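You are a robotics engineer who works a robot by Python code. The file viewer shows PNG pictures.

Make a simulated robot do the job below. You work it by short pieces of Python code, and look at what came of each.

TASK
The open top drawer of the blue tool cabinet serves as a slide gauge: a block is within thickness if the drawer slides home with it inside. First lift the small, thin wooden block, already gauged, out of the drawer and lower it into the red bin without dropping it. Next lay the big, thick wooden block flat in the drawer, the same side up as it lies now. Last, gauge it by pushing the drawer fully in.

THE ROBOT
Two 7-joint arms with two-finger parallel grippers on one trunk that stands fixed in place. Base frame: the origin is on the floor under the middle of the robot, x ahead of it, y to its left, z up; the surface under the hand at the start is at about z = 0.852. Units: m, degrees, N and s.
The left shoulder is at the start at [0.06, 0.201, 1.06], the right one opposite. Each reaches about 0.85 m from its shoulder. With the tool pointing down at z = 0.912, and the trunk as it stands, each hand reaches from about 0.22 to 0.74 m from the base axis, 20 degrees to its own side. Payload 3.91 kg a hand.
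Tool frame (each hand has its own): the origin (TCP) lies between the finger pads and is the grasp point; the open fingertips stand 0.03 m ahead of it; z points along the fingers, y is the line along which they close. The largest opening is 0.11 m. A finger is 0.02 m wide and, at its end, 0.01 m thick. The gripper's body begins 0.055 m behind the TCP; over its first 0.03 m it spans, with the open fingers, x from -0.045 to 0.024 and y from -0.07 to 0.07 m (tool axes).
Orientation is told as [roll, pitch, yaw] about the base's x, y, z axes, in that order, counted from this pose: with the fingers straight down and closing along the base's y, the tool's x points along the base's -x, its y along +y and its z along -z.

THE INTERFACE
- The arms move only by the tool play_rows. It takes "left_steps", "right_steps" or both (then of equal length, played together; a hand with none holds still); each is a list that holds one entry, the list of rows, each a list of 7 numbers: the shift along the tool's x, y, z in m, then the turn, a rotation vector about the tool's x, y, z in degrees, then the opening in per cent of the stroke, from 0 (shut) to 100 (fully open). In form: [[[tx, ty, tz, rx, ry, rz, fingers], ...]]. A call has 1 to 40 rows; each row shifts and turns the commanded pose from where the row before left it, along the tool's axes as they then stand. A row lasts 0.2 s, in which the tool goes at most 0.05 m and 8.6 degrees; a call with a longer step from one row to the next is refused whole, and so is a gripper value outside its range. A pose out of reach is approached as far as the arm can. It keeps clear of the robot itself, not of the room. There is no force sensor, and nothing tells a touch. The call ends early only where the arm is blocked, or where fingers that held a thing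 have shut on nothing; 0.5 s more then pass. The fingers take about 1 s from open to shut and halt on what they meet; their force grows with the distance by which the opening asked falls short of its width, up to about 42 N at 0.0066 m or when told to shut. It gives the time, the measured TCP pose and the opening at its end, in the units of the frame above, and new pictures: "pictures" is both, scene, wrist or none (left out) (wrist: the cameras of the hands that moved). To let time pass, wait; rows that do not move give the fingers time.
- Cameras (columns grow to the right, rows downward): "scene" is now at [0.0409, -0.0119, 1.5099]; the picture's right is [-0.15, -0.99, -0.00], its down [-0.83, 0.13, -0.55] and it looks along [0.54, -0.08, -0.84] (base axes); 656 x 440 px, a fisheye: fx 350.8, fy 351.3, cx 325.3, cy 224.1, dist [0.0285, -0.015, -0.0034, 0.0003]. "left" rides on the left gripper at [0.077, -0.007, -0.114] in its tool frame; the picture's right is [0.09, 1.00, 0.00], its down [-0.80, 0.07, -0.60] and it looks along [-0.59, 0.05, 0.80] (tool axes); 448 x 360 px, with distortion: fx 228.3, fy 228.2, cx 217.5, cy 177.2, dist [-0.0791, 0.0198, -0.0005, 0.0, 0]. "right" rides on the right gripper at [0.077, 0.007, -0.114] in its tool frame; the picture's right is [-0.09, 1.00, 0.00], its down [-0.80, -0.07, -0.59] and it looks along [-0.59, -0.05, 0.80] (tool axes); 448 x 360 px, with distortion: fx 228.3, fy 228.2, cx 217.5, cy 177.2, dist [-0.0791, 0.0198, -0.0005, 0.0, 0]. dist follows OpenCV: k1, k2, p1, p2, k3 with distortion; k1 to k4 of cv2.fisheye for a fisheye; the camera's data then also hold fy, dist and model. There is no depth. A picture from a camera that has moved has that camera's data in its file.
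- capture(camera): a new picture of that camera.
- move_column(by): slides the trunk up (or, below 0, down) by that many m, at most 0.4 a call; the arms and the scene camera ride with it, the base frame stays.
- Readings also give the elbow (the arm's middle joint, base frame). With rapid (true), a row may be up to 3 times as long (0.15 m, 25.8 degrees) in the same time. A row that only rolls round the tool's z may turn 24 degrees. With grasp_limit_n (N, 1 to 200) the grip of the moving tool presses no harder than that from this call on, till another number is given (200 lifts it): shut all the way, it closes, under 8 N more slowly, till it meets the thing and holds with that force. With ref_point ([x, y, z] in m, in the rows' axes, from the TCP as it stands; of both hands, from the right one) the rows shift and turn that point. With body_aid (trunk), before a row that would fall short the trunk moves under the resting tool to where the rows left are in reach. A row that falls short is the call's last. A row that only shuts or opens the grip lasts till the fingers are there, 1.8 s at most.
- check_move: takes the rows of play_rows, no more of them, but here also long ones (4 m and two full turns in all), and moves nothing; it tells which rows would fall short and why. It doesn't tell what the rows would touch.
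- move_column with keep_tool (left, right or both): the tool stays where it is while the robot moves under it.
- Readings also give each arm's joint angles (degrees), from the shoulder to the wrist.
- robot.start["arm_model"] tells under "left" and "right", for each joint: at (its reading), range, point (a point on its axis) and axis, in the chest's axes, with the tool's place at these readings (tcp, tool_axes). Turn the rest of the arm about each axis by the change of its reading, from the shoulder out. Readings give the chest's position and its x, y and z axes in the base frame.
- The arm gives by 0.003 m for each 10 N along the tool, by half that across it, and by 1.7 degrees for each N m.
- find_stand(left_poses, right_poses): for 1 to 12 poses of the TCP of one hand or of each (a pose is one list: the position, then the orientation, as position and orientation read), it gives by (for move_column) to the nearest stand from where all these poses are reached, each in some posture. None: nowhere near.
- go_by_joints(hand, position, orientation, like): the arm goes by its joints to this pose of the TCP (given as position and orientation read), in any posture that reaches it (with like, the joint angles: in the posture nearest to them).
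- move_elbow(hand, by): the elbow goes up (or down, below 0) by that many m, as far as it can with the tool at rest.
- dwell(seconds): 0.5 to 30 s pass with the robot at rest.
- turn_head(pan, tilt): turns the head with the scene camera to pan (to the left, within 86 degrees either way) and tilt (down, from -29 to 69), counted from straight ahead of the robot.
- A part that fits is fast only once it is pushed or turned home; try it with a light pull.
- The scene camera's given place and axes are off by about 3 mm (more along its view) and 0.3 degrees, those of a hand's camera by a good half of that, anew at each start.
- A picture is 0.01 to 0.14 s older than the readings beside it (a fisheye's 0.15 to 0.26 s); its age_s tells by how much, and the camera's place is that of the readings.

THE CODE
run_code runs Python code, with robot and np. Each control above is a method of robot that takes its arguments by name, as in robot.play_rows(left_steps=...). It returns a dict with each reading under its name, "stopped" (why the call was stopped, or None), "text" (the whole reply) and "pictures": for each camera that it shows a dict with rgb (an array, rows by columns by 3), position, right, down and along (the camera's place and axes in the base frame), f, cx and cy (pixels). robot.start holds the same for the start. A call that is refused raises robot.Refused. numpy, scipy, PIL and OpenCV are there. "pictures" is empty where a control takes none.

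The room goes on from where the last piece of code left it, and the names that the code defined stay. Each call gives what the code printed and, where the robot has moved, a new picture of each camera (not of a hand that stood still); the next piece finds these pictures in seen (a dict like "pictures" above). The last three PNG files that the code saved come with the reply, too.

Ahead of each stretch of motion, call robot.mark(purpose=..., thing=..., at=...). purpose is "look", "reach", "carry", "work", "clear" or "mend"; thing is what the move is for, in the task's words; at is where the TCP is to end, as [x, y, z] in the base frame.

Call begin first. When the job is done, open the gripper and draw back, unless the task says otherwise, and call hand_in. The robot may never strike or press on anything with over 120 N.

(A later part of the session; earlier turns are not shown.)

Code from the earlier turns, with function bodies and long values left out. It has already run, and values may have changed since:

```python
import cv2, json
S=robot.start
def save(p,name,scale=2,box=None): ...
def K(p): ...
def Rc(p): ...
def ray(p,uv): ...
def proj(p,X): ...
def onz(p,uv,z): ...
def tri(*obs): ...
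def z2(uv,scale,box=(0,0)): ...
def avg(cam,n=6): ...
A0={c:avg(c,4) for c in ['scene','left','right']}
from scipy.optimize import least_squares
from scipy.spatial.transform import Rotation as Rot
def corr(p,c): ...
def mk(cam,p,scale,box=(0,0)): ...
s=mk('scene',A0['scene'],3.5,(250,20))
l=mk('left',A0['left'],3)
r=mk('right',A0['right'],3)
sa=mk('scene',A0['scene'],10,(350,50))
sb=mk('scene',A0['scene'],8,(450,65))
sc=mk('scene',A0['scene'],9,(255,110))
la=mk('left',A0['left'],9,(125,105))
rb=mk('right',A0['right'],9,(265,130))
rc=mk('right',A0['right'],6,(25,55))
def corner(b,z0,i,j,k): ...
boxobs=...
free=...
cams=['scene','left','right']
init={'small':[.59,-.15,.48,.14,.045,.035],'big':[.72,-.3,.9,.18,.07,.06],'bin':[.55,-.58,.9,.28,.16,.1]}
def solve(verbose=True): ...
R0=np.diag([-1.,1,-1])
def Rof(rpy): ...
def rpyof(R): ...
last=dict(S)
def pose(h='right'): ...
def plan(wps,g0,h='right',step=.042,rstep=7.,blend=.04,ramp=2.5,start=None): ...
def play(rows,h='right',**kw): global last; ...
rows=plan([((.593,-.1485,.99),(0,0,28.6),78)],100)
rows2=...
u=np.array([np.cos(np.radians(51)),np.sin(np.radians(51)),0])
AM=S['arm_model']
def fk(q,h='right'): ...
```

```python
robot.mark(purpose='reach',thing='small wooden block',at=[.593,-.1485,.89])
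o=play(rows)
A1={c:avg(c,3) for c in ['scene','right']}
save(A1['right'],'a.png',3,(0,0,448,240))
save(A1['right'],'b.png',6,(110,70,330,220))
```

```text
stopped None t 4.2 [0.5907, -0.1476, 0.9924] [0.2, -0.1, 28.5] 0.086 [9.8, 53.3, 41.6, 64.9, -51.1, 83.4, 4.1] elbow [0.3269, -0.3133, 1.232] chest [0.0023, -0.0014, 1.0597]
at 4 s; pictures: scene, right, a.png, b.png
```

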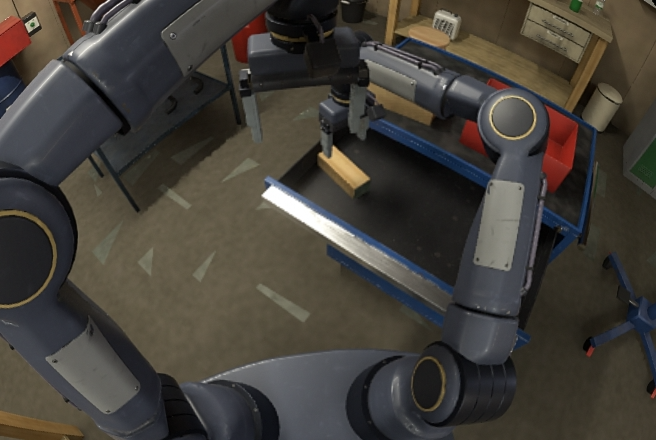

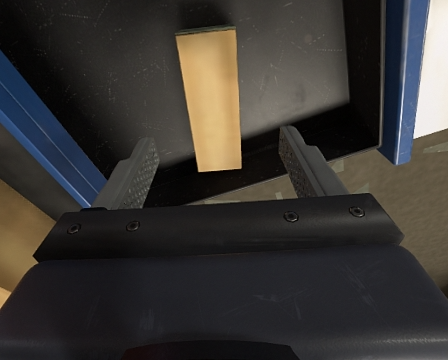

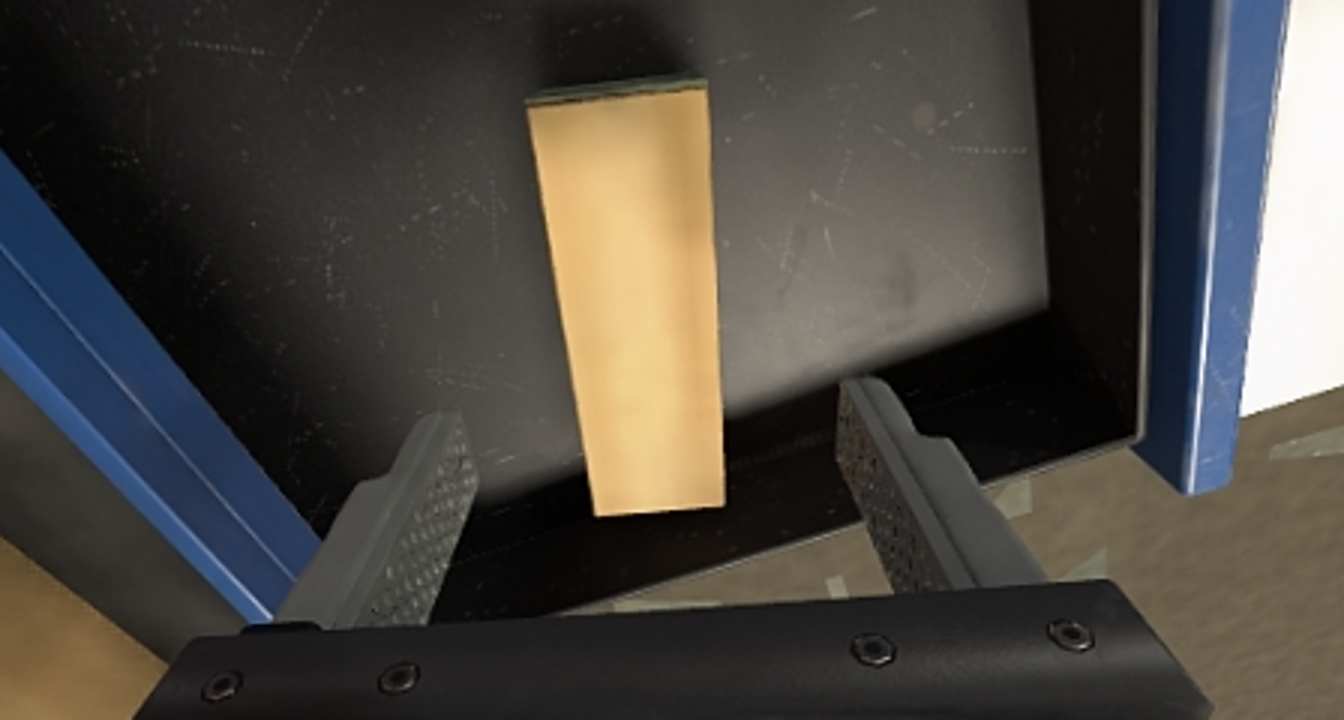

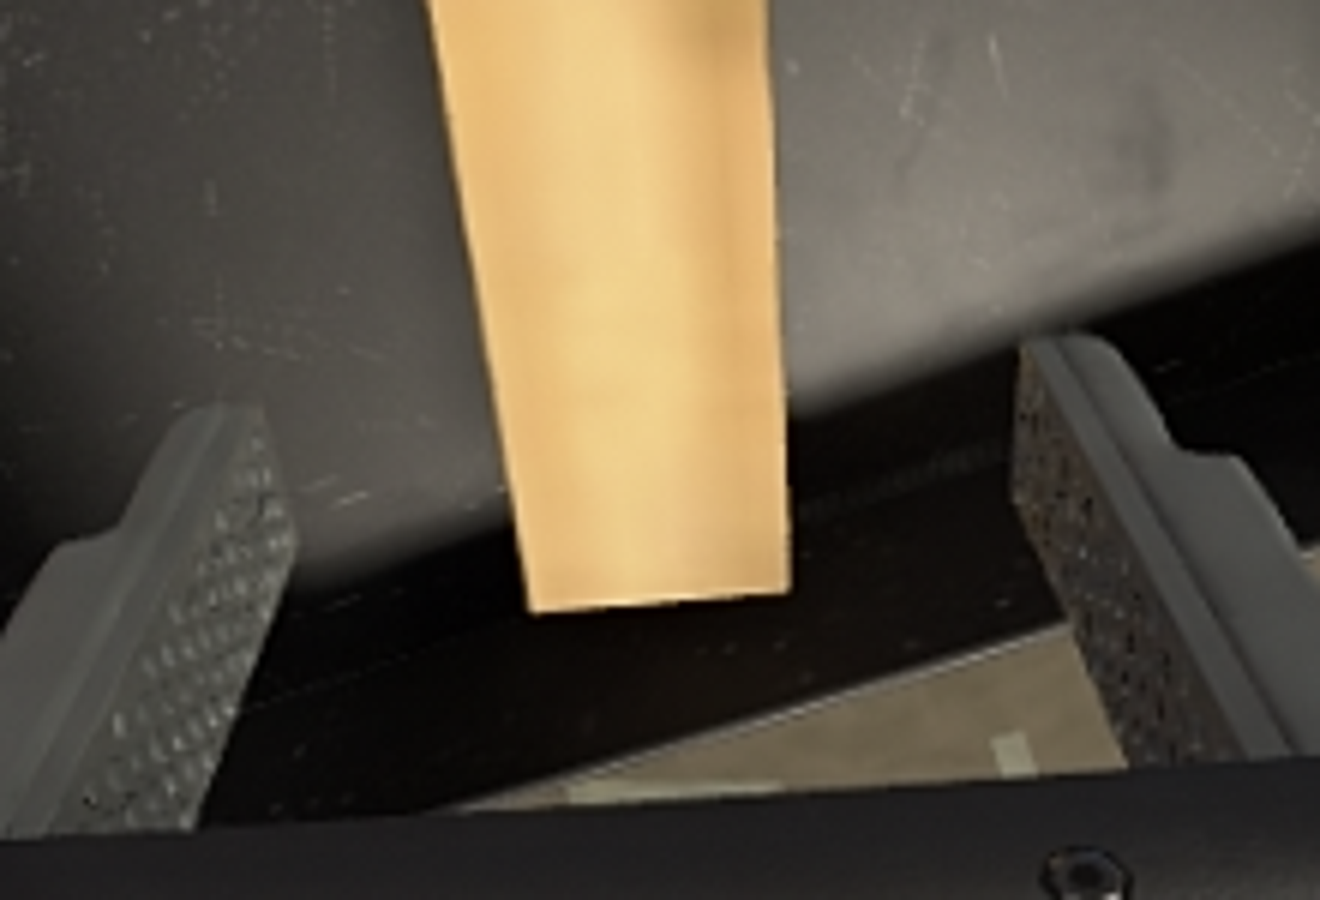

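```python
r1=mk('right',A1['right'],3)
boxobs['small']+=[((-1,-1,1),r1(709,88)),((-1,1,1),r1(526,108)),((1,1,1),r1(594,517)),((1,-1,1),r1(725,506))]
free['fp1'][0].append(r1(1188,496)); free['fp2'][0].append(r1(1232,484)); free['hl2'][0].append(r1(1240,418))
C,B,zt,F=solve()
pc=corr(A1['right'],C['right'])
print('big bottom edge',onz(pc,r1(0,538)[2],zt),onz(pc,r1(168,662)[2],zt))
for z in (.955,.96,.965,.97,.975):
    a=onz(pc,r1(0,538)[2],z);b=onz(pc,r1(168,662)[2],z)
    ps=corr(A0['scene'],C['scene']); c=onz(ps,sa(790,760)[2],z); d=onz(ps,sa(165,515)[2],z)
    uu=(d-c)/np.linalg.norm(d-c); n=np.array([uu[1],-uu[0],0])
    print(z,np.degrees(np.arctan2(uu[1],uu[0])),(a-c)@n,(b-c)@n,np.degrees(np.arctan2(*(b-a)[1::-1])))
```

```text
rms 0.5284284134981324 2.8652529308056294
scene [ 0.0016 -0.0018 -0.0007] [-0.5049  0.5679 -0.0104]
left [ 0.0005 -0.0009  0.001 ] [-0.0696  0.0611  0.0337]
right [-0.0002 -0.     -0.001 ] [ 0.0065  0.0538 -0.0548]
small [ 0.5923 -0.1482  0.5003  0.1387  0.0505  0.04  ] 28.664312653854292
big [ 0.7328 -0.3195  0.8917  0.1985  0.0948  0.0679] 51.09248836133357
bin [ 0.556  -0.5845  0.8091  0.259   0.1944  0.0886] 46.35591203929652
zt 0.9615273588888922
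hl [0.5043 0.0455 0.9286]
hl2 [0.5266 0.0206 0.9323]
fp1 [0.5538 0.0277 0.9331]
fp2 [0.544  0.0365 0.9339]
rimin_rf [ 0.2944 -0.6243  0.965 ]
rim_rb [ 0.5931 -0.9293  0.9828]
sp1 [ 0.3464 -0.3151  0.8526]
sp2 [ 0.4328 -0.391   0.8518]
sp3 [ 0.3687 -0.2784  0.8517]
sp4 [ 0.6732 -0.201   0.8527]
f1 [ 0.7198  0.1732 -0.    ]
f2 [0.7011 0.1969 0.0001]
f3 [ 0.5429 -0.0335  0.0001]
f4 [ 0.5061 -0.0028  0.0001]
big bottom edge [ 0.6925 -0.3044  0.9615] [ 0.7272 -0.2577  0.9615]
0.955 50.5336985612286 0.0071858104967846064 0.00423633327276621 53.3180883961324
0.96 50.5336985612286 0.006082608722304209 0.0032285799489096185 53.31808839613249
0.965 50.53369856122858 0.004979406947823757 0.002220826625053106 53.318088396132424
0.97 50.53369856122862 0.003876205173343262 0.0012130733011964862 53.31808839613249
0.975 50.53369856122862 0.002773003398862837 0.0002053199773400134 53.318088396132424
at 4 s; pictures: none, as the robot has not moved
```

```python
robot.mark(purpose='reach',thing='small wooden block',at=[.5923,-.1482,.889])
rows=plan([((.5923,-.1482,.889),(0,0,28.7),78)],78,step=.032,ramp=2)
rows.append([0,0,0,0,0,0,0])
o=play(rows,grasp_limit_n=30)
```

```text
stopped None t 7.2 [0.5934, -0.1503, 0.8886] [-0.1, 0.1, 29.0] 0.0498 [12.8, 61.1, 37.7, 69.2, -56.2, 72.3, 6.1] elbow [0.347, -0.3163, 1.1911] chest [0.0034, -0.0003, 1.0588]
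at 7 s; pictures: scene, right
```

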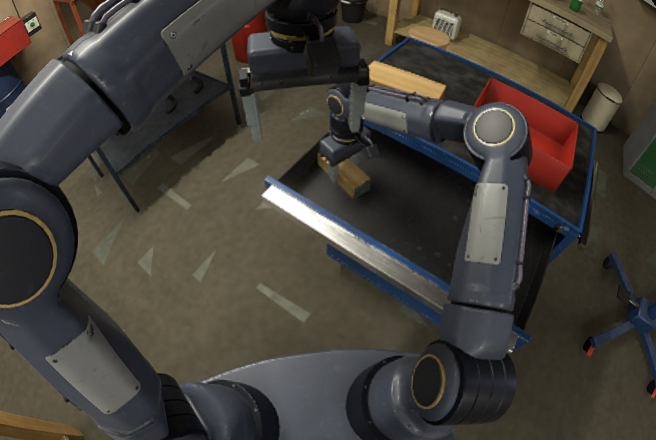

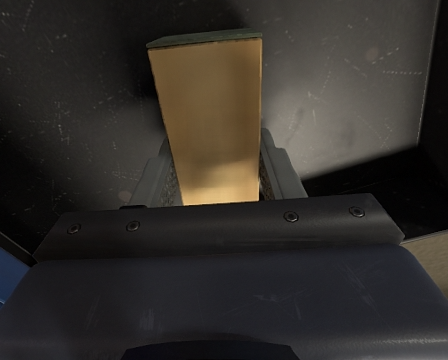

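```python
A2={'right':avg('right',2)}
robot.mark(purpose='carry',thing='small wooden block',at=[.545,-.574,1.003])
o=robot.move_column(by=.08); last.update(o); print(o['text'])
wp=[((.575,-.175,1.10),(0,0,30),0),((.545,-.43,1.12),(0,0,42),0)]
rows=plan(wp+[((.545,-.574,1.112),(0,0,46),0),((.545,-.574,1.003),(0,0,46),0)],0)
print(len(rows),robot.check_move(right_steps=[rows])['text'])
```

```text
t: 8.8
left_position: [0.3755, -0.0443, 1.3193]
left_orientation: [0.1, 0.2, 0.0]
left_grip_width: 0.11
left_joint angles: [-56.2, 29.9, -11.9, 63.4, -8.3, 101.6, 44.4]
left_elbow: [0.1554, 0.1697, 1.4623]
right_position: [0.5931, -0.1497, 0.9669]
right_orientation: [0.0, 0.1, 29.0]
right_grip_width: 0.0497
right_joint angles: [12.8, 61.2, 37.6, 69.2, -56.2, 72.1, 6.1]
right_elbow: [0.3479, -0.3198, 1.2732]
trunk travel left (down, up): [-0.584, 0.006]
chest position: [0.0031, -0.0019, 1.1398]
chest axes: [[1.0, 0.0, -0.0024], [0.0, 1.0, 0.0007], [0.0024, -0.0007, 1.0]]
head pan, tilt: [-8.7, 56.7]
17 every row is in reach
at 9 s; pictures: scene, right, left
```

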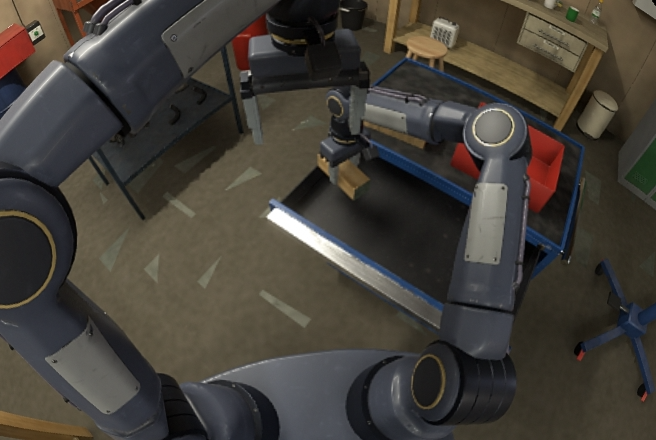

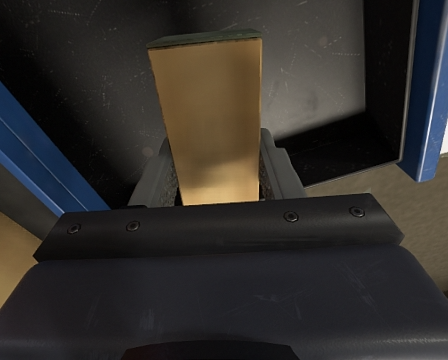

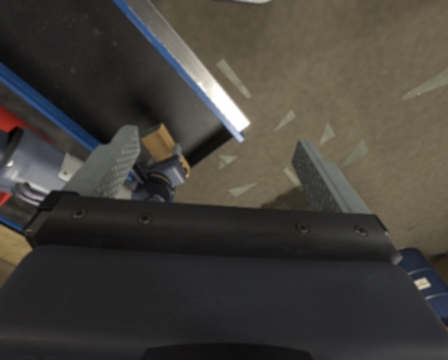

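```python
A3={c:avg(c,3) for c in ['scene','right','left']}
rows=plan([((.583,-.20,1.115),(0,0,31),0),((.545,-.574,1.118),(0,0,46),0)],0,blend=.08)
c=robot.check_move(right_steps=[rows])['text']; print(len(rows),c)
if c.startswith('every'):
    o=play(rows)
    A4={c:avg(c,3) for c in ['scene','right']}
    save(A4['right'],'a.png',3,(0,0,448,300))
    save(A4['scene'],'b.png',5,(330,40,600,260))
```

```text
15 every row is in reach
stopped None t 12.9 [0.5415, -0.5728, 1.1217] [-0.4, 0.0, 45.8] 0.0497 [39.9, 51.6, 41.7, 26.2, -52.0, 98.6, -72.2] elbow [0.2624, -0.4307, 1.277] chest [0.0021, -0.0022, 1.1392]
at 13 s; pictures: scene, right, a.png, b.png
```

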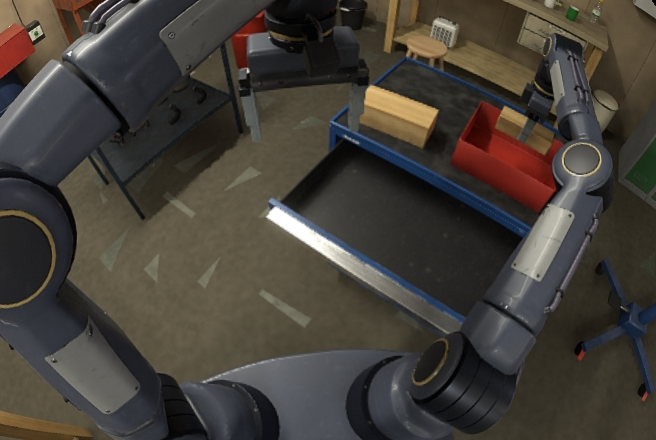

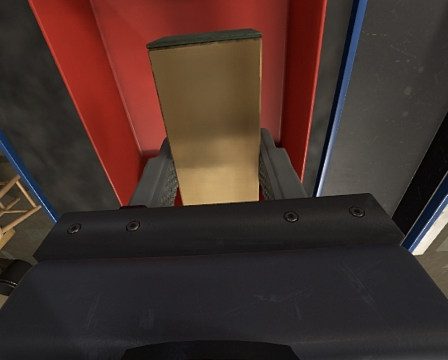

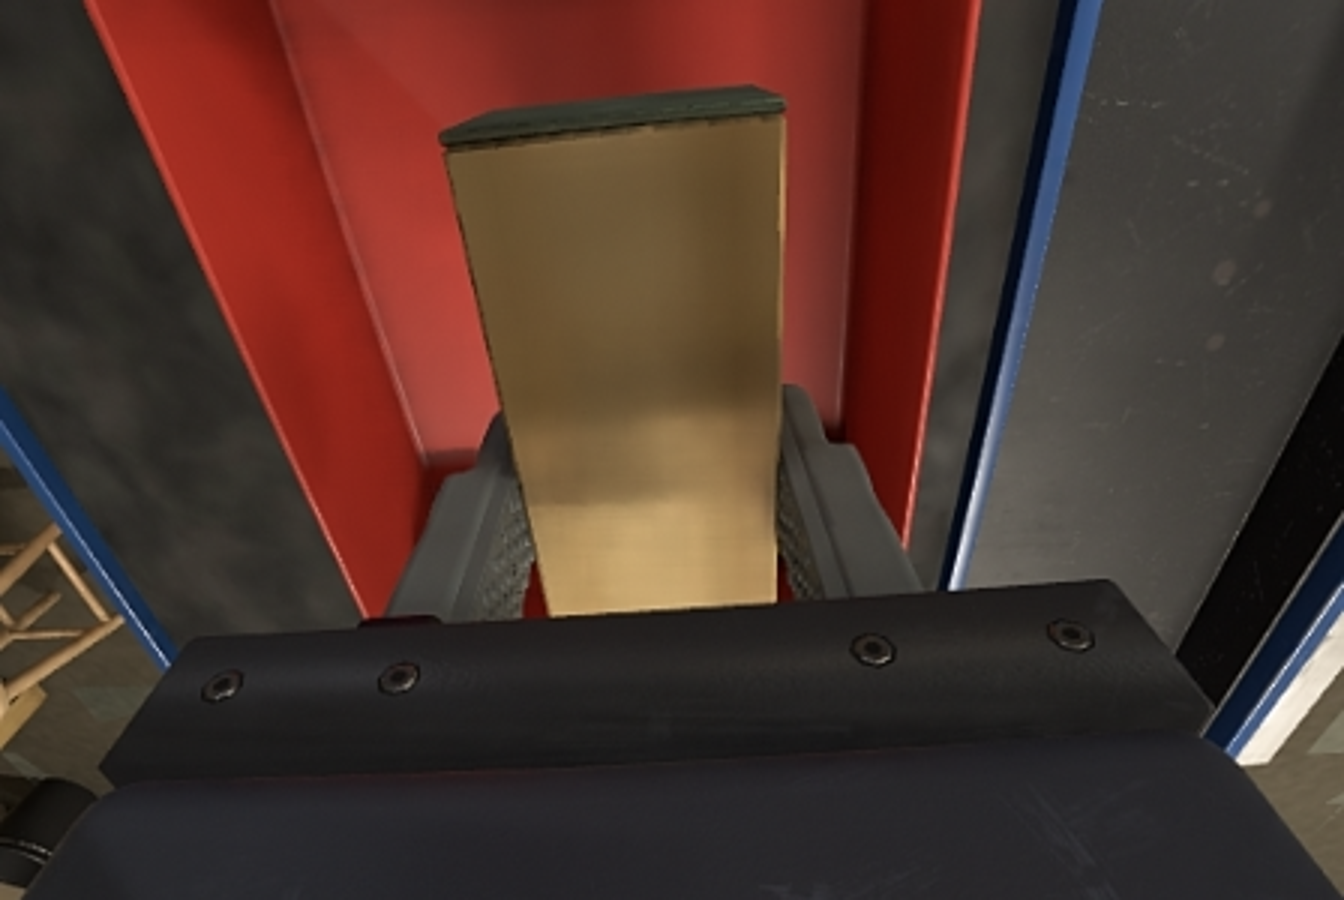

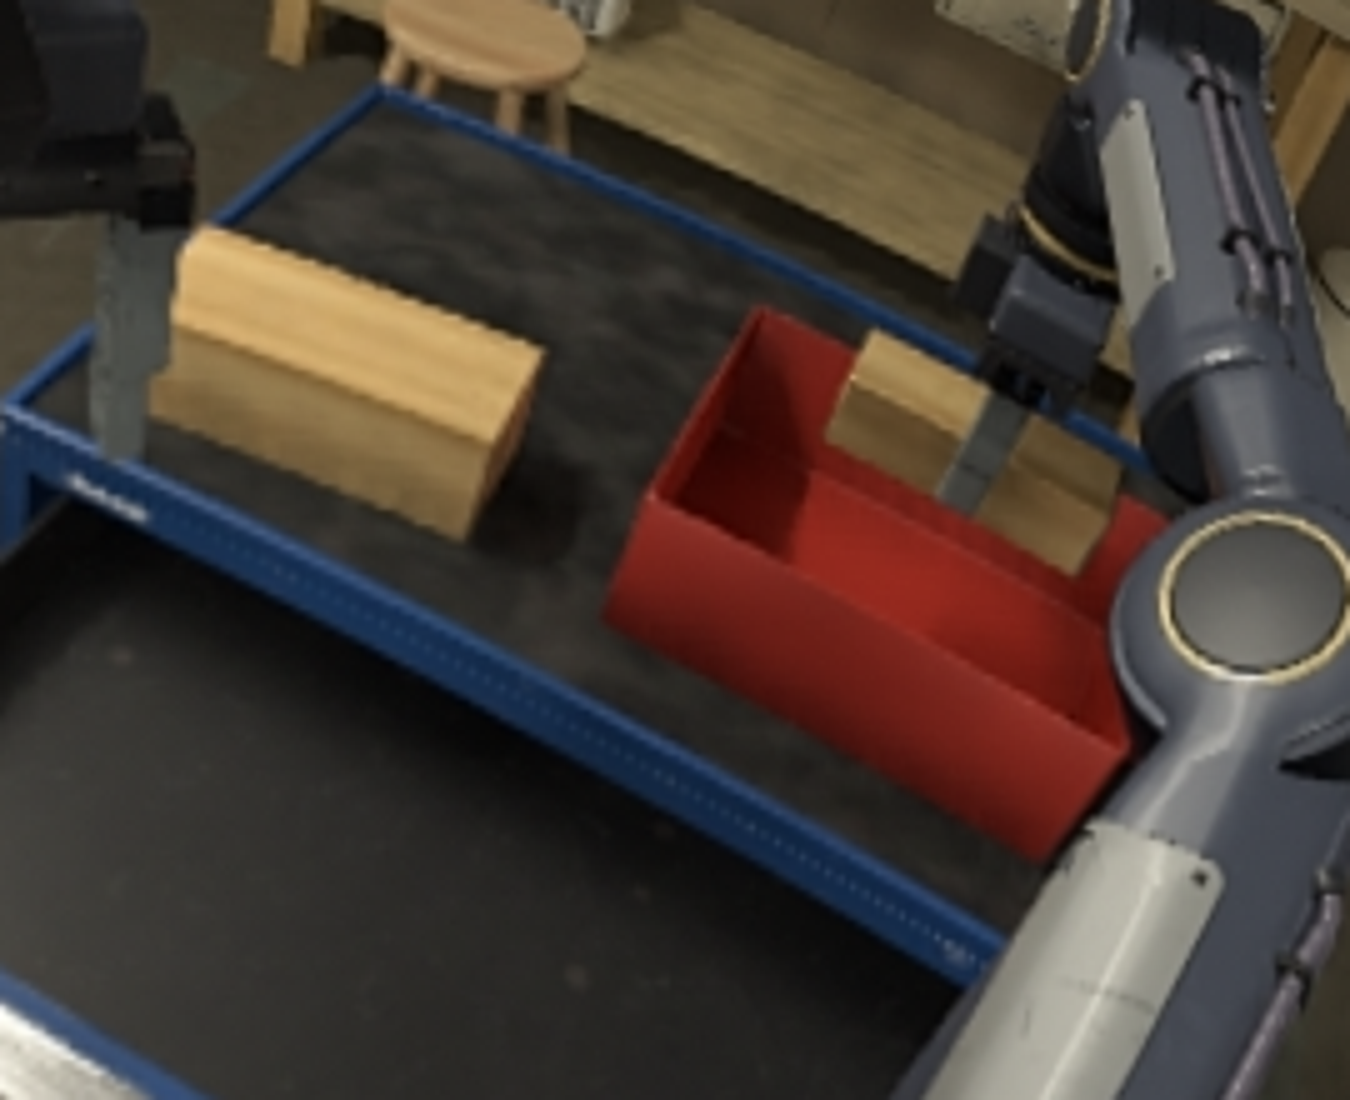

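```python
r4=mk('right',A4['right'],3); s4=mk('scene',A4['scene'],5,(330,40))
boxobs['bin']+=[((1,-1,1),s4(648,492)),((1,1,1),s4(757,306)),((-1,-1,1),s4(1130,754)),((1,-1,0),s4(602,618))]
boxobs['big']+=[((-1,-1,1),s4(490,444)),((-1,1,1),s4(546,349)),((1,1,1),s4(207,224)),((-1,-1,0),s4(464,544))]
free['sp4'][0].append(s4(121,655)); free['sp2'][0].extend([s4(577,975),r4(1224,272)][:1])
free['sp1'][0].append(r4(1224,272)); free['sp3'][0].append(r4(1215,343))
pc=corr(A4['right'],C['right']); print([(proj(pc,F[k])[0]+.5)*3 for k in('sp1','sp2','sp3')])
held_pose=pose(); grasp_pose=(np.array([0.5934,-0.1503,0.8886]),Rof([-0.1,0.1,29.0]))
heldobs=[((1,-1,0),s4(824,441)),((1,-1,1),s4(851,381)),((1,1,1),s4(872,327)),((-1,-1,0),s4(1075,579))]
def linres(p,uv,a,b):
    o,d=ray(p,uv); n=np.cross(a-o,b-o); return p['f']*(n@d)/np.linalg.norm(n)
# lines: (box, ijk1, ijk2, obs)
lines=[('bin',(-1,1,1),(1,1,1),[r4(82,0),r4(358,620),sb(900,388)]),('bin',(-1,-1,1),(1,-1,1),[r4(983,0),r4(910,545),rc(660,772),rc(900,902)]),
('binin',(-1,1,0),(1,1,0),[r4(270,0),r4(423,462),sb(262,313),sb(440,395),sb(780,570),s4(720,423)]),('binin',(-1,-1,0),(1,-1,0),[r4(867,0),r4(841,430)]),
('big',(-1,-1,0),(1,-1,0),[r1(0,538),r1(168,662),sa(165,515),s4(152,413)]),('big',(-1,-1,1),(1,-1,1),[sa(200,300),s4(175,322)])]
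def solve(verbose=True):
    x0=list(np.zeros(18))+sum([list(B[k]) for k in init],[])+[0.96,.004,.004]
    for k,(o,z) in free.items(): x0+=list(tri(*[(p,uv) for c,p,uv in o])[0])
    def unpack(x):
        C={c:x[6*i:6*i+6] for i,c in enumerate(cams)}; B={k:x[18+6*i:24+6*i] for i,k in enumerate(init)}; zt=x[36]
        B['binin']=B['bin']-np.array([0,0,0,2*x[37],2*x[37],x[38]])
        F={k:x[39+3*i:42+3*i] for i,k in enumerate(free)}; return C,B,zt,F
    lab=[]
    def res(x):
        C,B,zt,F=unpack(x); R=[]; lab.clear()
        def add(v,n): v=np.atleast_1d(v); R.extend(v); lab.extend([n]*len(v))
        Z={'small':.852,'big':zt,'bin':zt,'binin':zt+x[38]}
        add([(x[37]-.0035)/.0015,(x[38]-.0035)/.0015],'wall')
        cache={}
        def cc(c,p):
            if id(p) not in cache: cache[id(p)]=corr(p,C[c])
            return cache[id(p)]
        for c in cams:
            f=1 if c=='scene' else .6
            add(C[c][:3]/(np.array([.003,.003,.005])*f),c);add(C[c][3:]/(np.radians(.3)*f),c)
        for k,ob in boxobs.items():
            for ijk,(c,p,uv) in ob: add((proj(cc(c,p),corner(B[k],Z[k],*ijk))[0]-uv)/.7,(k,ijk,c))
        for ijk,(c,p,uv) in heldobs:
            t=grasp_pose[1].T@(corner(B['small'],.852,*ijk)-grasp_pose[0]); t[1]=-ijk[1]*.0252
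            add((proj(cc(c,p),held_pose[0]+held_pose[1]@t)[0]-uv)/1.,('held',ijk))
        for k,a,b,ob in lines:
            for c,p,uv in ob: add(linres(cc(c,p),uv,corner(B[k],Z[k],*a),corner(B[k],Z[k],*b))/.8,(k,a,b,c))
        for k,(ob,z) in free.items():
            for c,p,uv in ob: add((proj(cc(c,p),F[k])[0]-uv)/.7,(k,c))
            if z is not None: add((F[k][2]-z)/.002,k)
        return np.array(R)
    o=least_squares(res,np.array(x0),x_scale='jac',loss='soft_l1',max_nfev=40)
    C,B_,zt,F=unpack(o.x)
    if verbose:
        sd=np.sqrt(np.diag(np.linalg.pinv(o.jac.T@o.jac)))
        print('rms',np.sqrt(np.mean(o.fun**2)),[(lab[i],round(o.fun[i],1)) for i in np.where(abs(o.fun)>2)[0]])
        for c in C: print(c,C[c][:3],np.degrees(C[c][3:]))
        for k in B_: print(k,B_[k],np.degrees(B_[k][2]))
        print('zt',zt,sd[36],'wall',o.x[37:39],'sd big',sd[24:30])
        for k in F:
            if k[0] not in 's' and k[:2] not in('f1','f2','f3','f4'): print(k,F[k])
    return C,B_,zt,F
C,B,zt,F=solve()
```

```text
[array([1224.8653,  271.6079]), array([1024.0724,  292.6429]), array([1213.1123,  340.5885])]
rms 0.5412604051667879 [(('small', (-1, -1, 1), 'right'), np.float64(2.5)), (('bin', (1, -1, 0), 'left'), np.float64(-2.7))]
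scene [ 0.0015 -0.0006  0.0002] [-0.3946  0.5182 -0.1415]
left [ 0.001  -0.001   0.0016] [-0.1226  0.0785 -0.023 ]
right [ 0.0002 -0.0001  0.0009] [-0.0458  0.1212 -0.1261]
small [ 0.5928 -0.1473  0.5025  0.138   0.0502  0.0398] 28.790528060047794
big [ 0.7326 -0.3178  0.8895  0.1984  0.093   0.0672] 50.96695292615738
bin [ 0.558  -0.5838  0.8138  0.2585  0.2005  0.0879] 46.62484077900905
binin [ 0.558  -0.5838  0.8138  0.2494  0.1914  0.0847] 46.62484077900905
zt 0.963684814514255 0.0016242650687977231 wall [0.0045 0.0031] sd big [0.0027 0.002  0.0095 0.0021 0.0026 0.0016]
hl [0.5051 0.0463 0.9276]
hl2 [0.5273 0.0213 0.9311]
fp1 [0.5545 0.0285 0.932 ]
fp2 [0.5446 0.0373 0.9327]
rimin_rf [ 0.2957 -0.6222  0.9661]
rim_rb [ 0.592  -0.9228  0.986 ]
at 13 s; pictures: none, as the robot has not moved
```

```python
robot.mark(purpose='carry',thing='small wooden block',at=[.55,-.577,1.002])
rows=plan([((.55,-.577,1.002),(0,0,46.3),0)],0,step=.03,ramp=3)
print(len(rows),np.round([r[2] for r in rows],4))
o=play(rows)
A5={c:avg(c,3) for c in ['scene','right']}
save(A5['right'],'a.png',3,(0,0,448,300))
```

```text
7 [0.0066 0.0155 0.0244 0.0267 0.0244 0.0155 0.0066]
stopped None t 15.4 [0.5501, -0.5784, 1.0004] [0.3, 0.0, 46.3] 0.0497 [45.9, 58.8, 42.4, 35.4, -53.8, 85.4, -69.0] elbow [0.263, -0.4545, 1.2306] chest [0.0026, -0.0016, 1.14]
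at 15 s; pictures: scene, right, a.png
```

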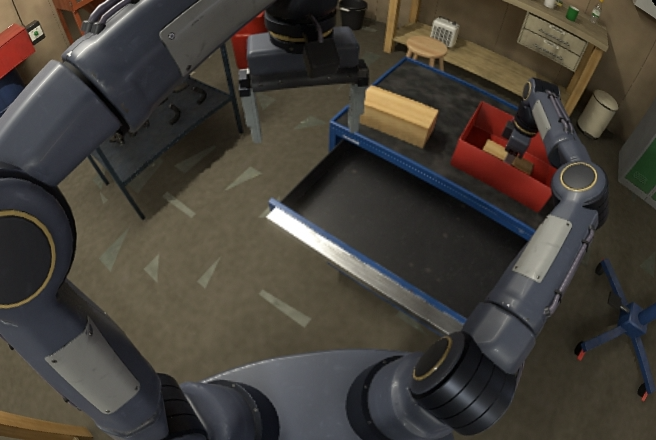

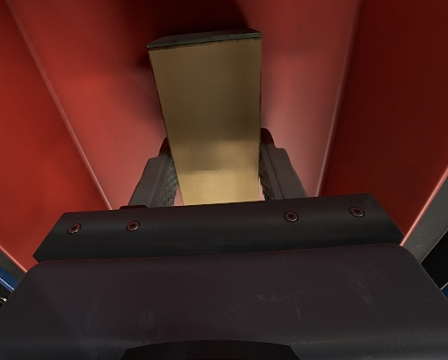

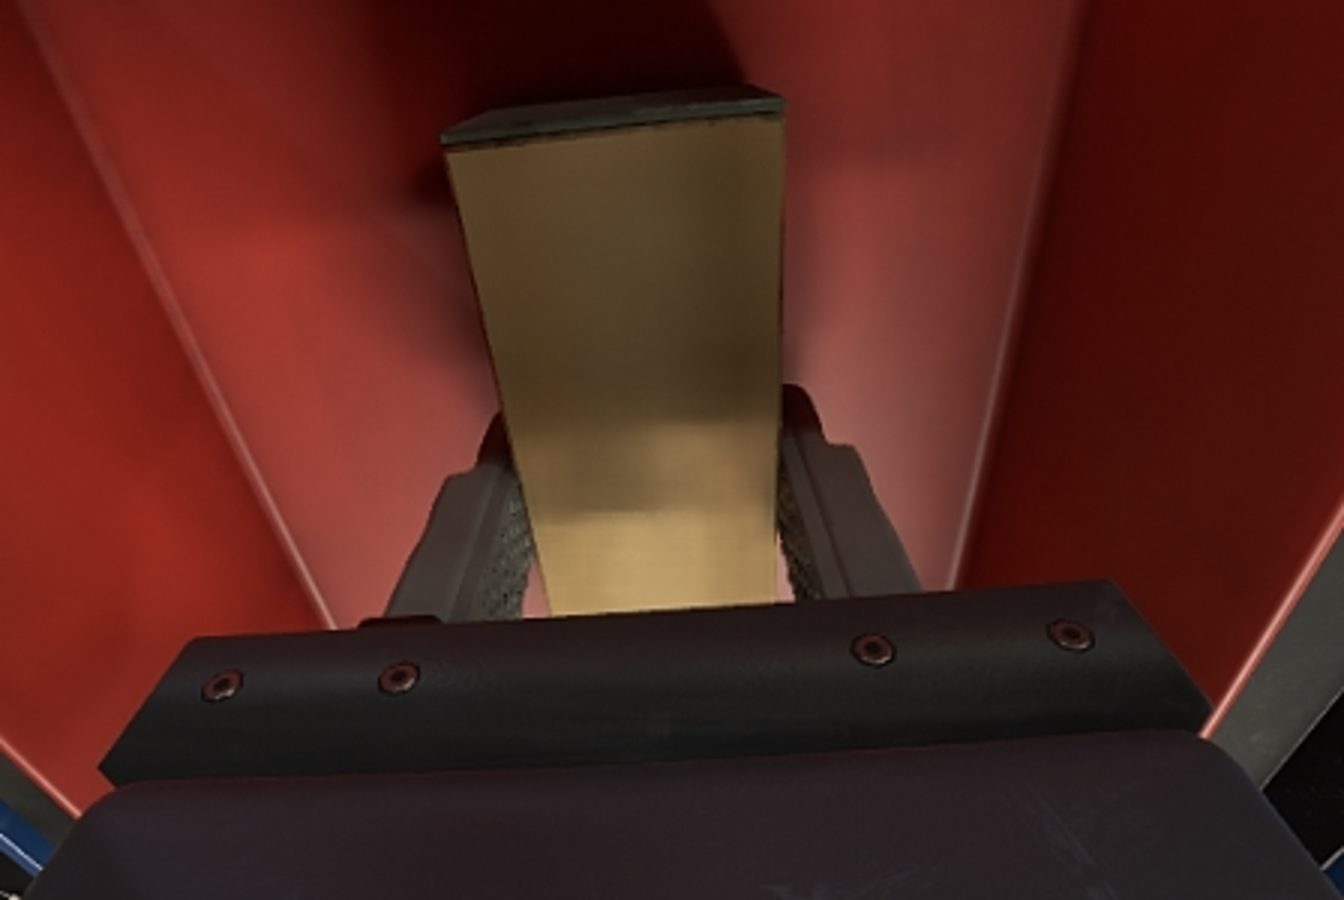

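```python
r5=mk('right',A5['right'],3)
def ridge(p,a,b,n=8,w=5):
    g=p['rgb'][:,:,1].astype(float); out=[]
    for t in np.linspace(.08,.92,n):
        uv=a+(b-a)*t; sl=(b[0]-a[0])/(b[1]-a[1])
        xs=np.arange(-w,w+.01,.1); prof=0
        for dv in range(-3,4): prof=prof+cv2.remap(g.astype(np.float32),(uv[0]+sl*dv+xs).astype(np.float32)[None],np.full((1,len(xs)),uv[1]+dv,np.float32),cv2.INTER_CUBIC)[0]
        prof=prof-np.linspace(prof[0],prof[-1],len(xs))
        out.append((uv[0]+xs[np.argmax(prof)],uv[1]))
    return out
nb=np.array([np.sin(B['bin'][2]),-np.cos(B['bin'][2]),0])
L={'4b':(A4['right'],ridge(A4['right'],r4(272,0)[2],r4(425,462)[2])),'4f':(A4['right'],ridge(A4['right'],r4(864,0)[2],r4(839,430)[2])),
'5b':(A5['right'],ridge(A5['right'],r5(24,0)[2],r5(332,625)[2])),'5f':(A5['right'],ridge(A5['right'],r5(1070,0)[2],r5(953,585)[2]))}
for z in (.955,.96,.965,.97):
    m={k:np.median([onz(corr(p,C['right']),uv,z)@nb for uv in pts]) for k,(p,pts) in L.items()}
    print(z,m['4b']-m['4f'],m['5b']-m['5f'],m['4b']-m['5b'])
a=np.vstack([A2['right']['rgb'][20:60,135:275],A4['right']['rgb'][20:60,135:275],A5['right']['rgb'][20:60,135:275]]); save(a,'a.png',9)
```

```text
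0.955 0.1962921622161915 0.1989839999000096 0.0004551188345629509
0.96 0.19281100760536984 0.192739914203653 0.0018827550064567378
0.965 0.18932985299454796 0.1864958285072964 0.0033103911783505247
0.97 0.1858486983837262 0.1802517428109398 0.0047380273502442005
at 15 s; pictures: a.png
```

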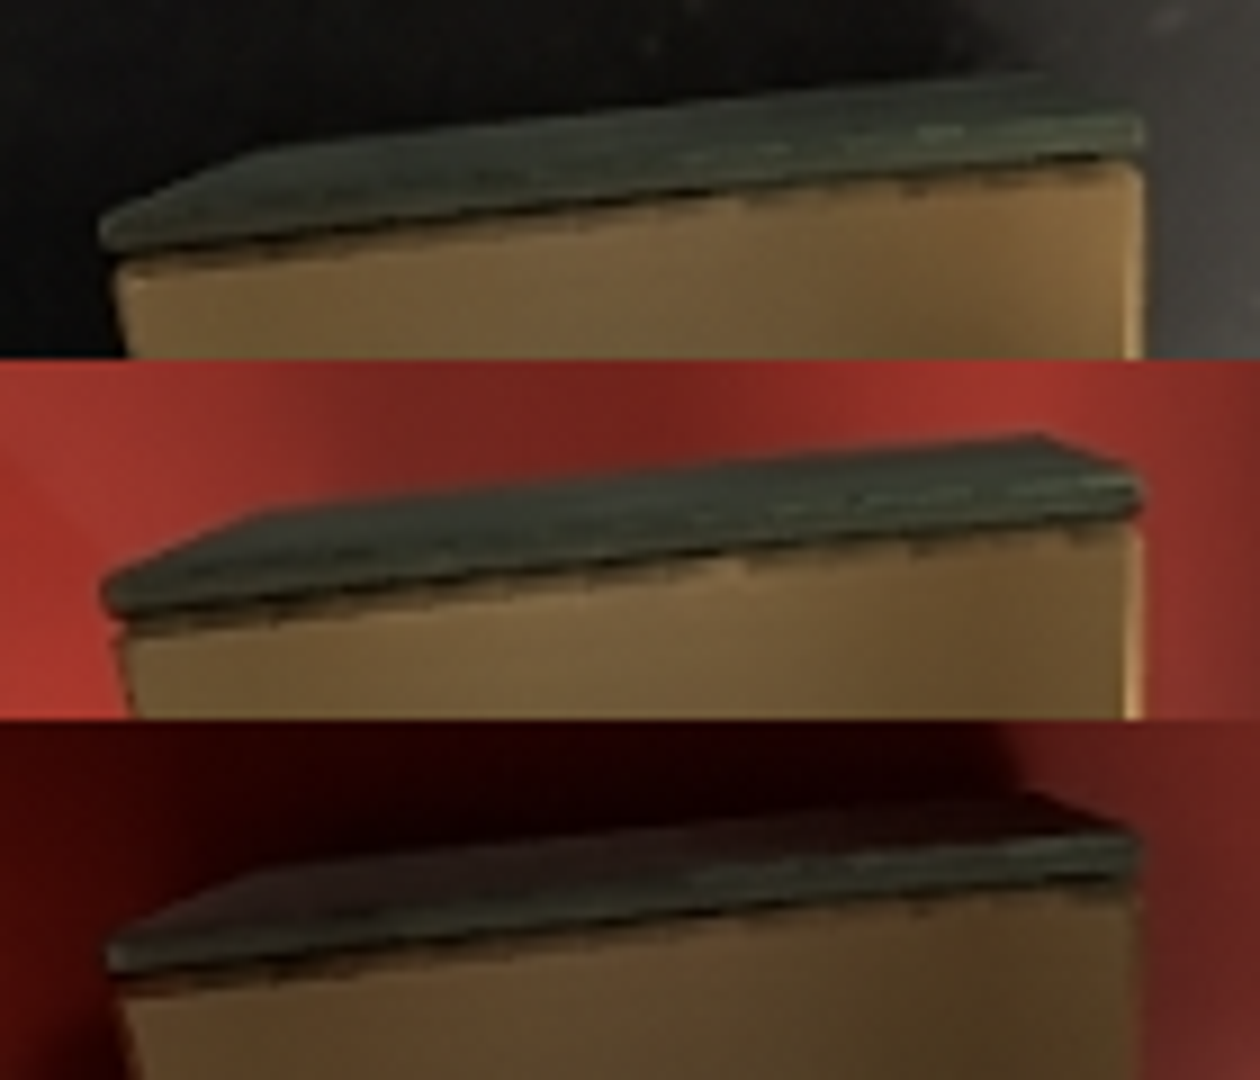

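```python
u=np.array([np.cos(np.radians(51)),np.sin(np.radians(51)),0])
cb=np.array([.738,-.320,1.005])
for off in (0,.015,.03):
    for pit in (-20,-30,-40,-50):
        g=cb-off*u; zax=Rof((0,pit,51))[:,2]
        rows=plan([((.545,-.57,1.12),(0,0,46),70),(g-.1*zax+[0,0,.02],(0,pit,51),100),(g,(0,pit,51),100)],70)
        w=g-.205*zax-np.array([.0616,-.2022,1.14])
        print(off,pit,round(np.linalg.norm(w),3),len(rows),robot.check_move(right_steps=[rows])['text'][:230])
```

```text
0 -20 0.658 14 right hand would fall short: row 9, 10 (row 9: joint 4 at its end (1 is at the shoulder); short by 0.011 m and 1.0 degrees; no clear posture reaches the last pose from here; it does with the tool turned by [-18.0, -22.0, -10.0] de
0 -30 0.644 14 every row is in reach
0 -40 0.633 14 every row is in reach
0 -50 0.625 15 every row is in reach
0.015 -20 0.652 14 right hand would fall short: row 10 (row 10: joint 4 at its end (1 is at the shoulder); short by 0.021 m and 1.0 degrees; no clear posture reaches the last pose from here; it does with the tool turned by [-9.0, -11.0, -5.0] degree
0.015 -30 0.639 14 every row is in reach
0.015 -40 0.629 13 every row is in reach
0.015 -50 0.621 15 every row is in reach
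0.03 -20 0.646 14 every row is in reach
0.03 -30 0.634 13 every row is in reach
0.03 -40 0.624 13 every row is in reach
0.03 -50 0.618 14 every row is in reach
at 15 s; pictures: scene
```

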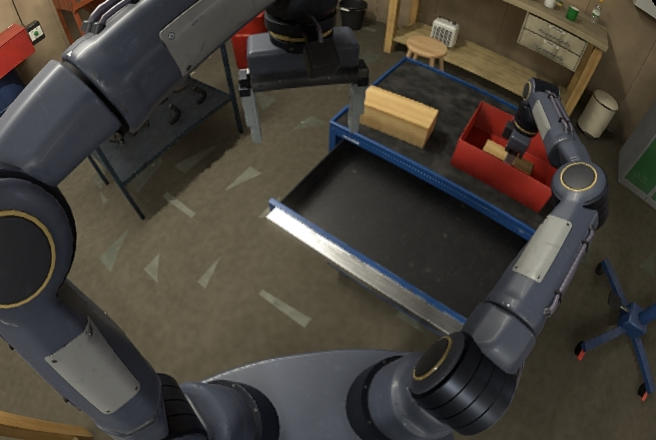

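```python
robot.mark(purpose='carry',thing='small wooden block',at=[.55,-.578,.9965])
o=play([[0,0,.004,0,0,0,0]])
A6=avg('right',2)
robot.mark(purpose='clear',thing='small wooden block',at=[.552,-.562,1.10])
o=play([[0,0,0,0,0,0,72]])
A7=avg('right',2)
a=np.vstack([p['rgb'][20:60,135:275] for p in (A5['right'],A6,A7)]); save(a,'a.png',9)
```

```text
stopped None t 15.9 [0.5505, -0.5782, 0.9999] [0.0, 0.1, 46.3] 0.0497 [45.9, 58.9, 42.2, 35.5, -53.8, 85.1, -68.9] elbow [0.261, -0.457, 1.2341] chest [0.0004, -0.0014, 1.1397]
stopped None t 16.7 [0.5508, -0.5778, 0.9961] [0.3, -0.1, 46.4] 0.0786 [45.9, 59.2, 42.2, 35.3, -53.7, 85.1, -69.0] elbow [0.2662, -0.4553, 1.2317] chest [0.0007, -0.0018, 1.1395]
at 17 s; pictures: scene, right, a.png
```

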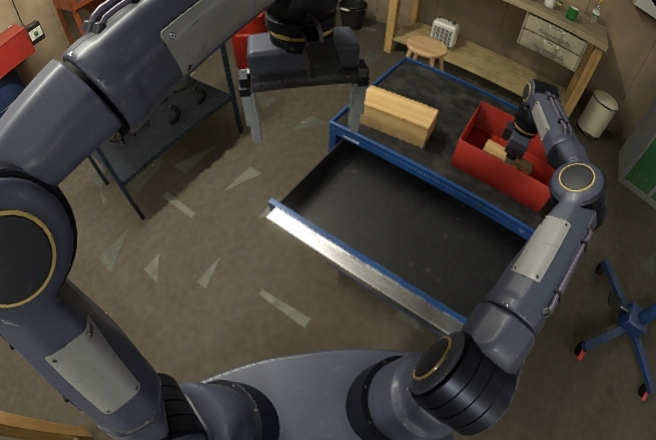

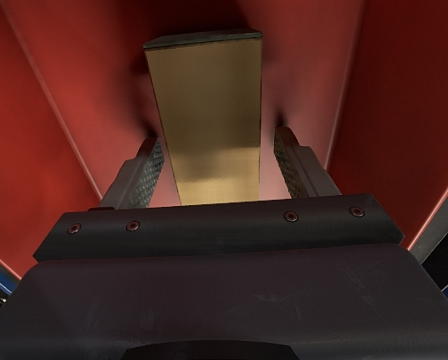

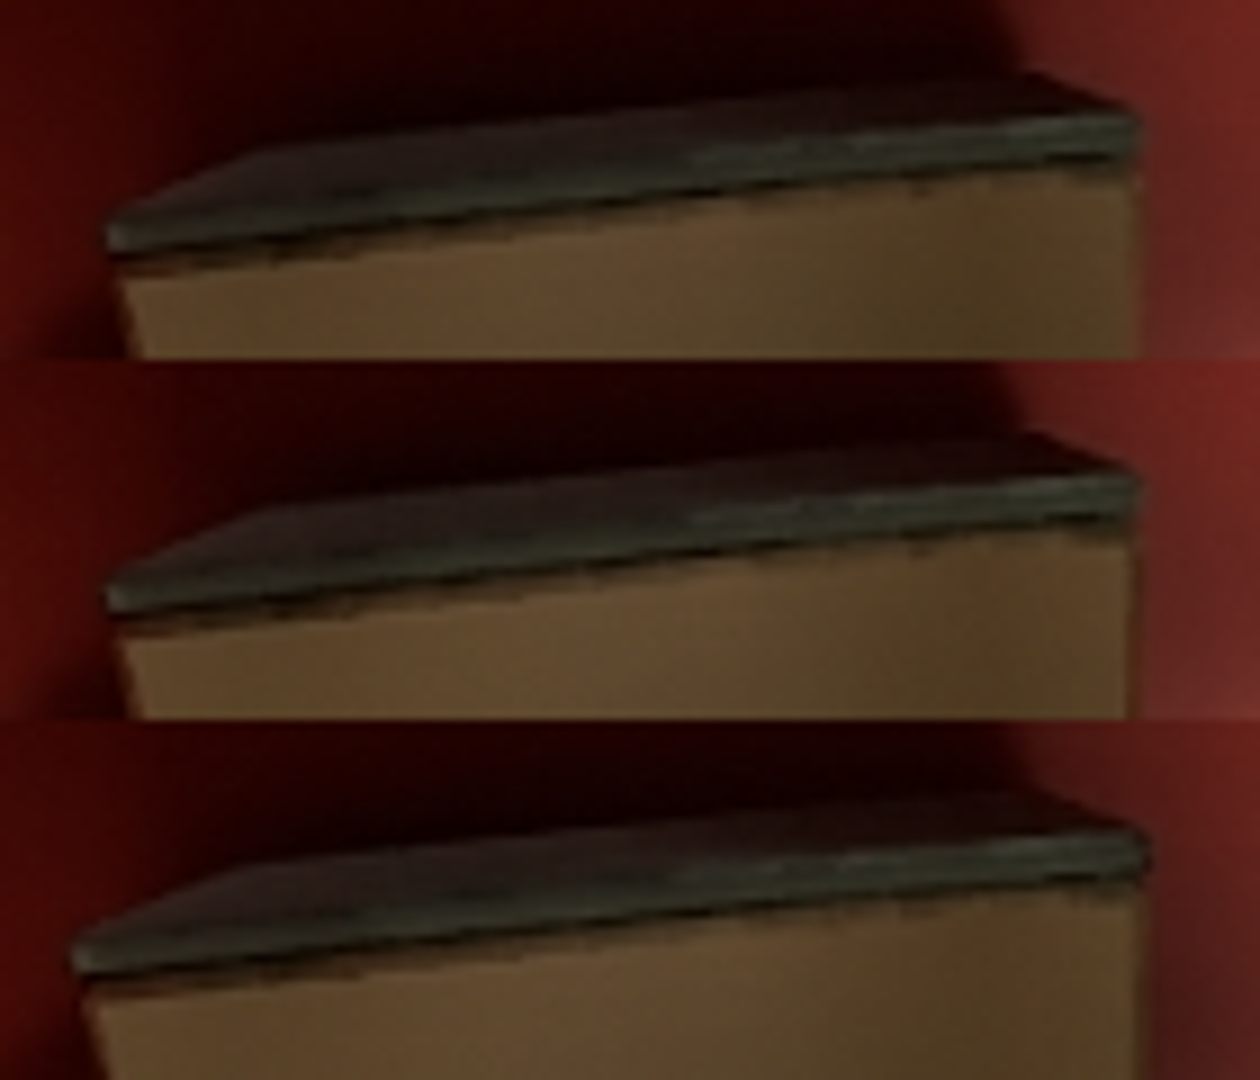

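```python
g=np.array([.737,-.320,1.008])-.01*u; zax=Rof((0,-32,51))[:,2]
pre=g-.085*zax
rows=plan([((.55,-.574,1.10),(0,0,46.3),75),((.625,-.465,1.112),(0,-17,48.5),100),(pre,(0,-32,51),100)],72,blend=.045)
c=robot.check_move(right_steps=[rows])['text']; print(len(rows),c,pre)
if c.startswith('every'):
    robot.mark(purpose='reach',thing='big wooden block',at=[*map(float,g)])
    o=play(rows)
    A8={c:avg(c,3) for c in ['scene','right']}
    save(A8['right'],'a.png',3,(0,0,448,300))
    save(A8['scene'],'b.png',5,(330,40,600,260))
```

```text
11 every row is in reach [ 0.7024 -0.3628  1.0801]
stopped None t 19.3 [0.7044, -0.363, 1.0824] [0.0, -31.7, 51.0] 0.1085 [28.4, 64.6, 53.8, 25.3, -39.5, 80.7, -62.6] elbow [0.3291, -0.3889, 1.2259] chest [0.0029, -0.0014, 1.1391]
at 19 s; pictures: scene, right, a.png, b.png
```

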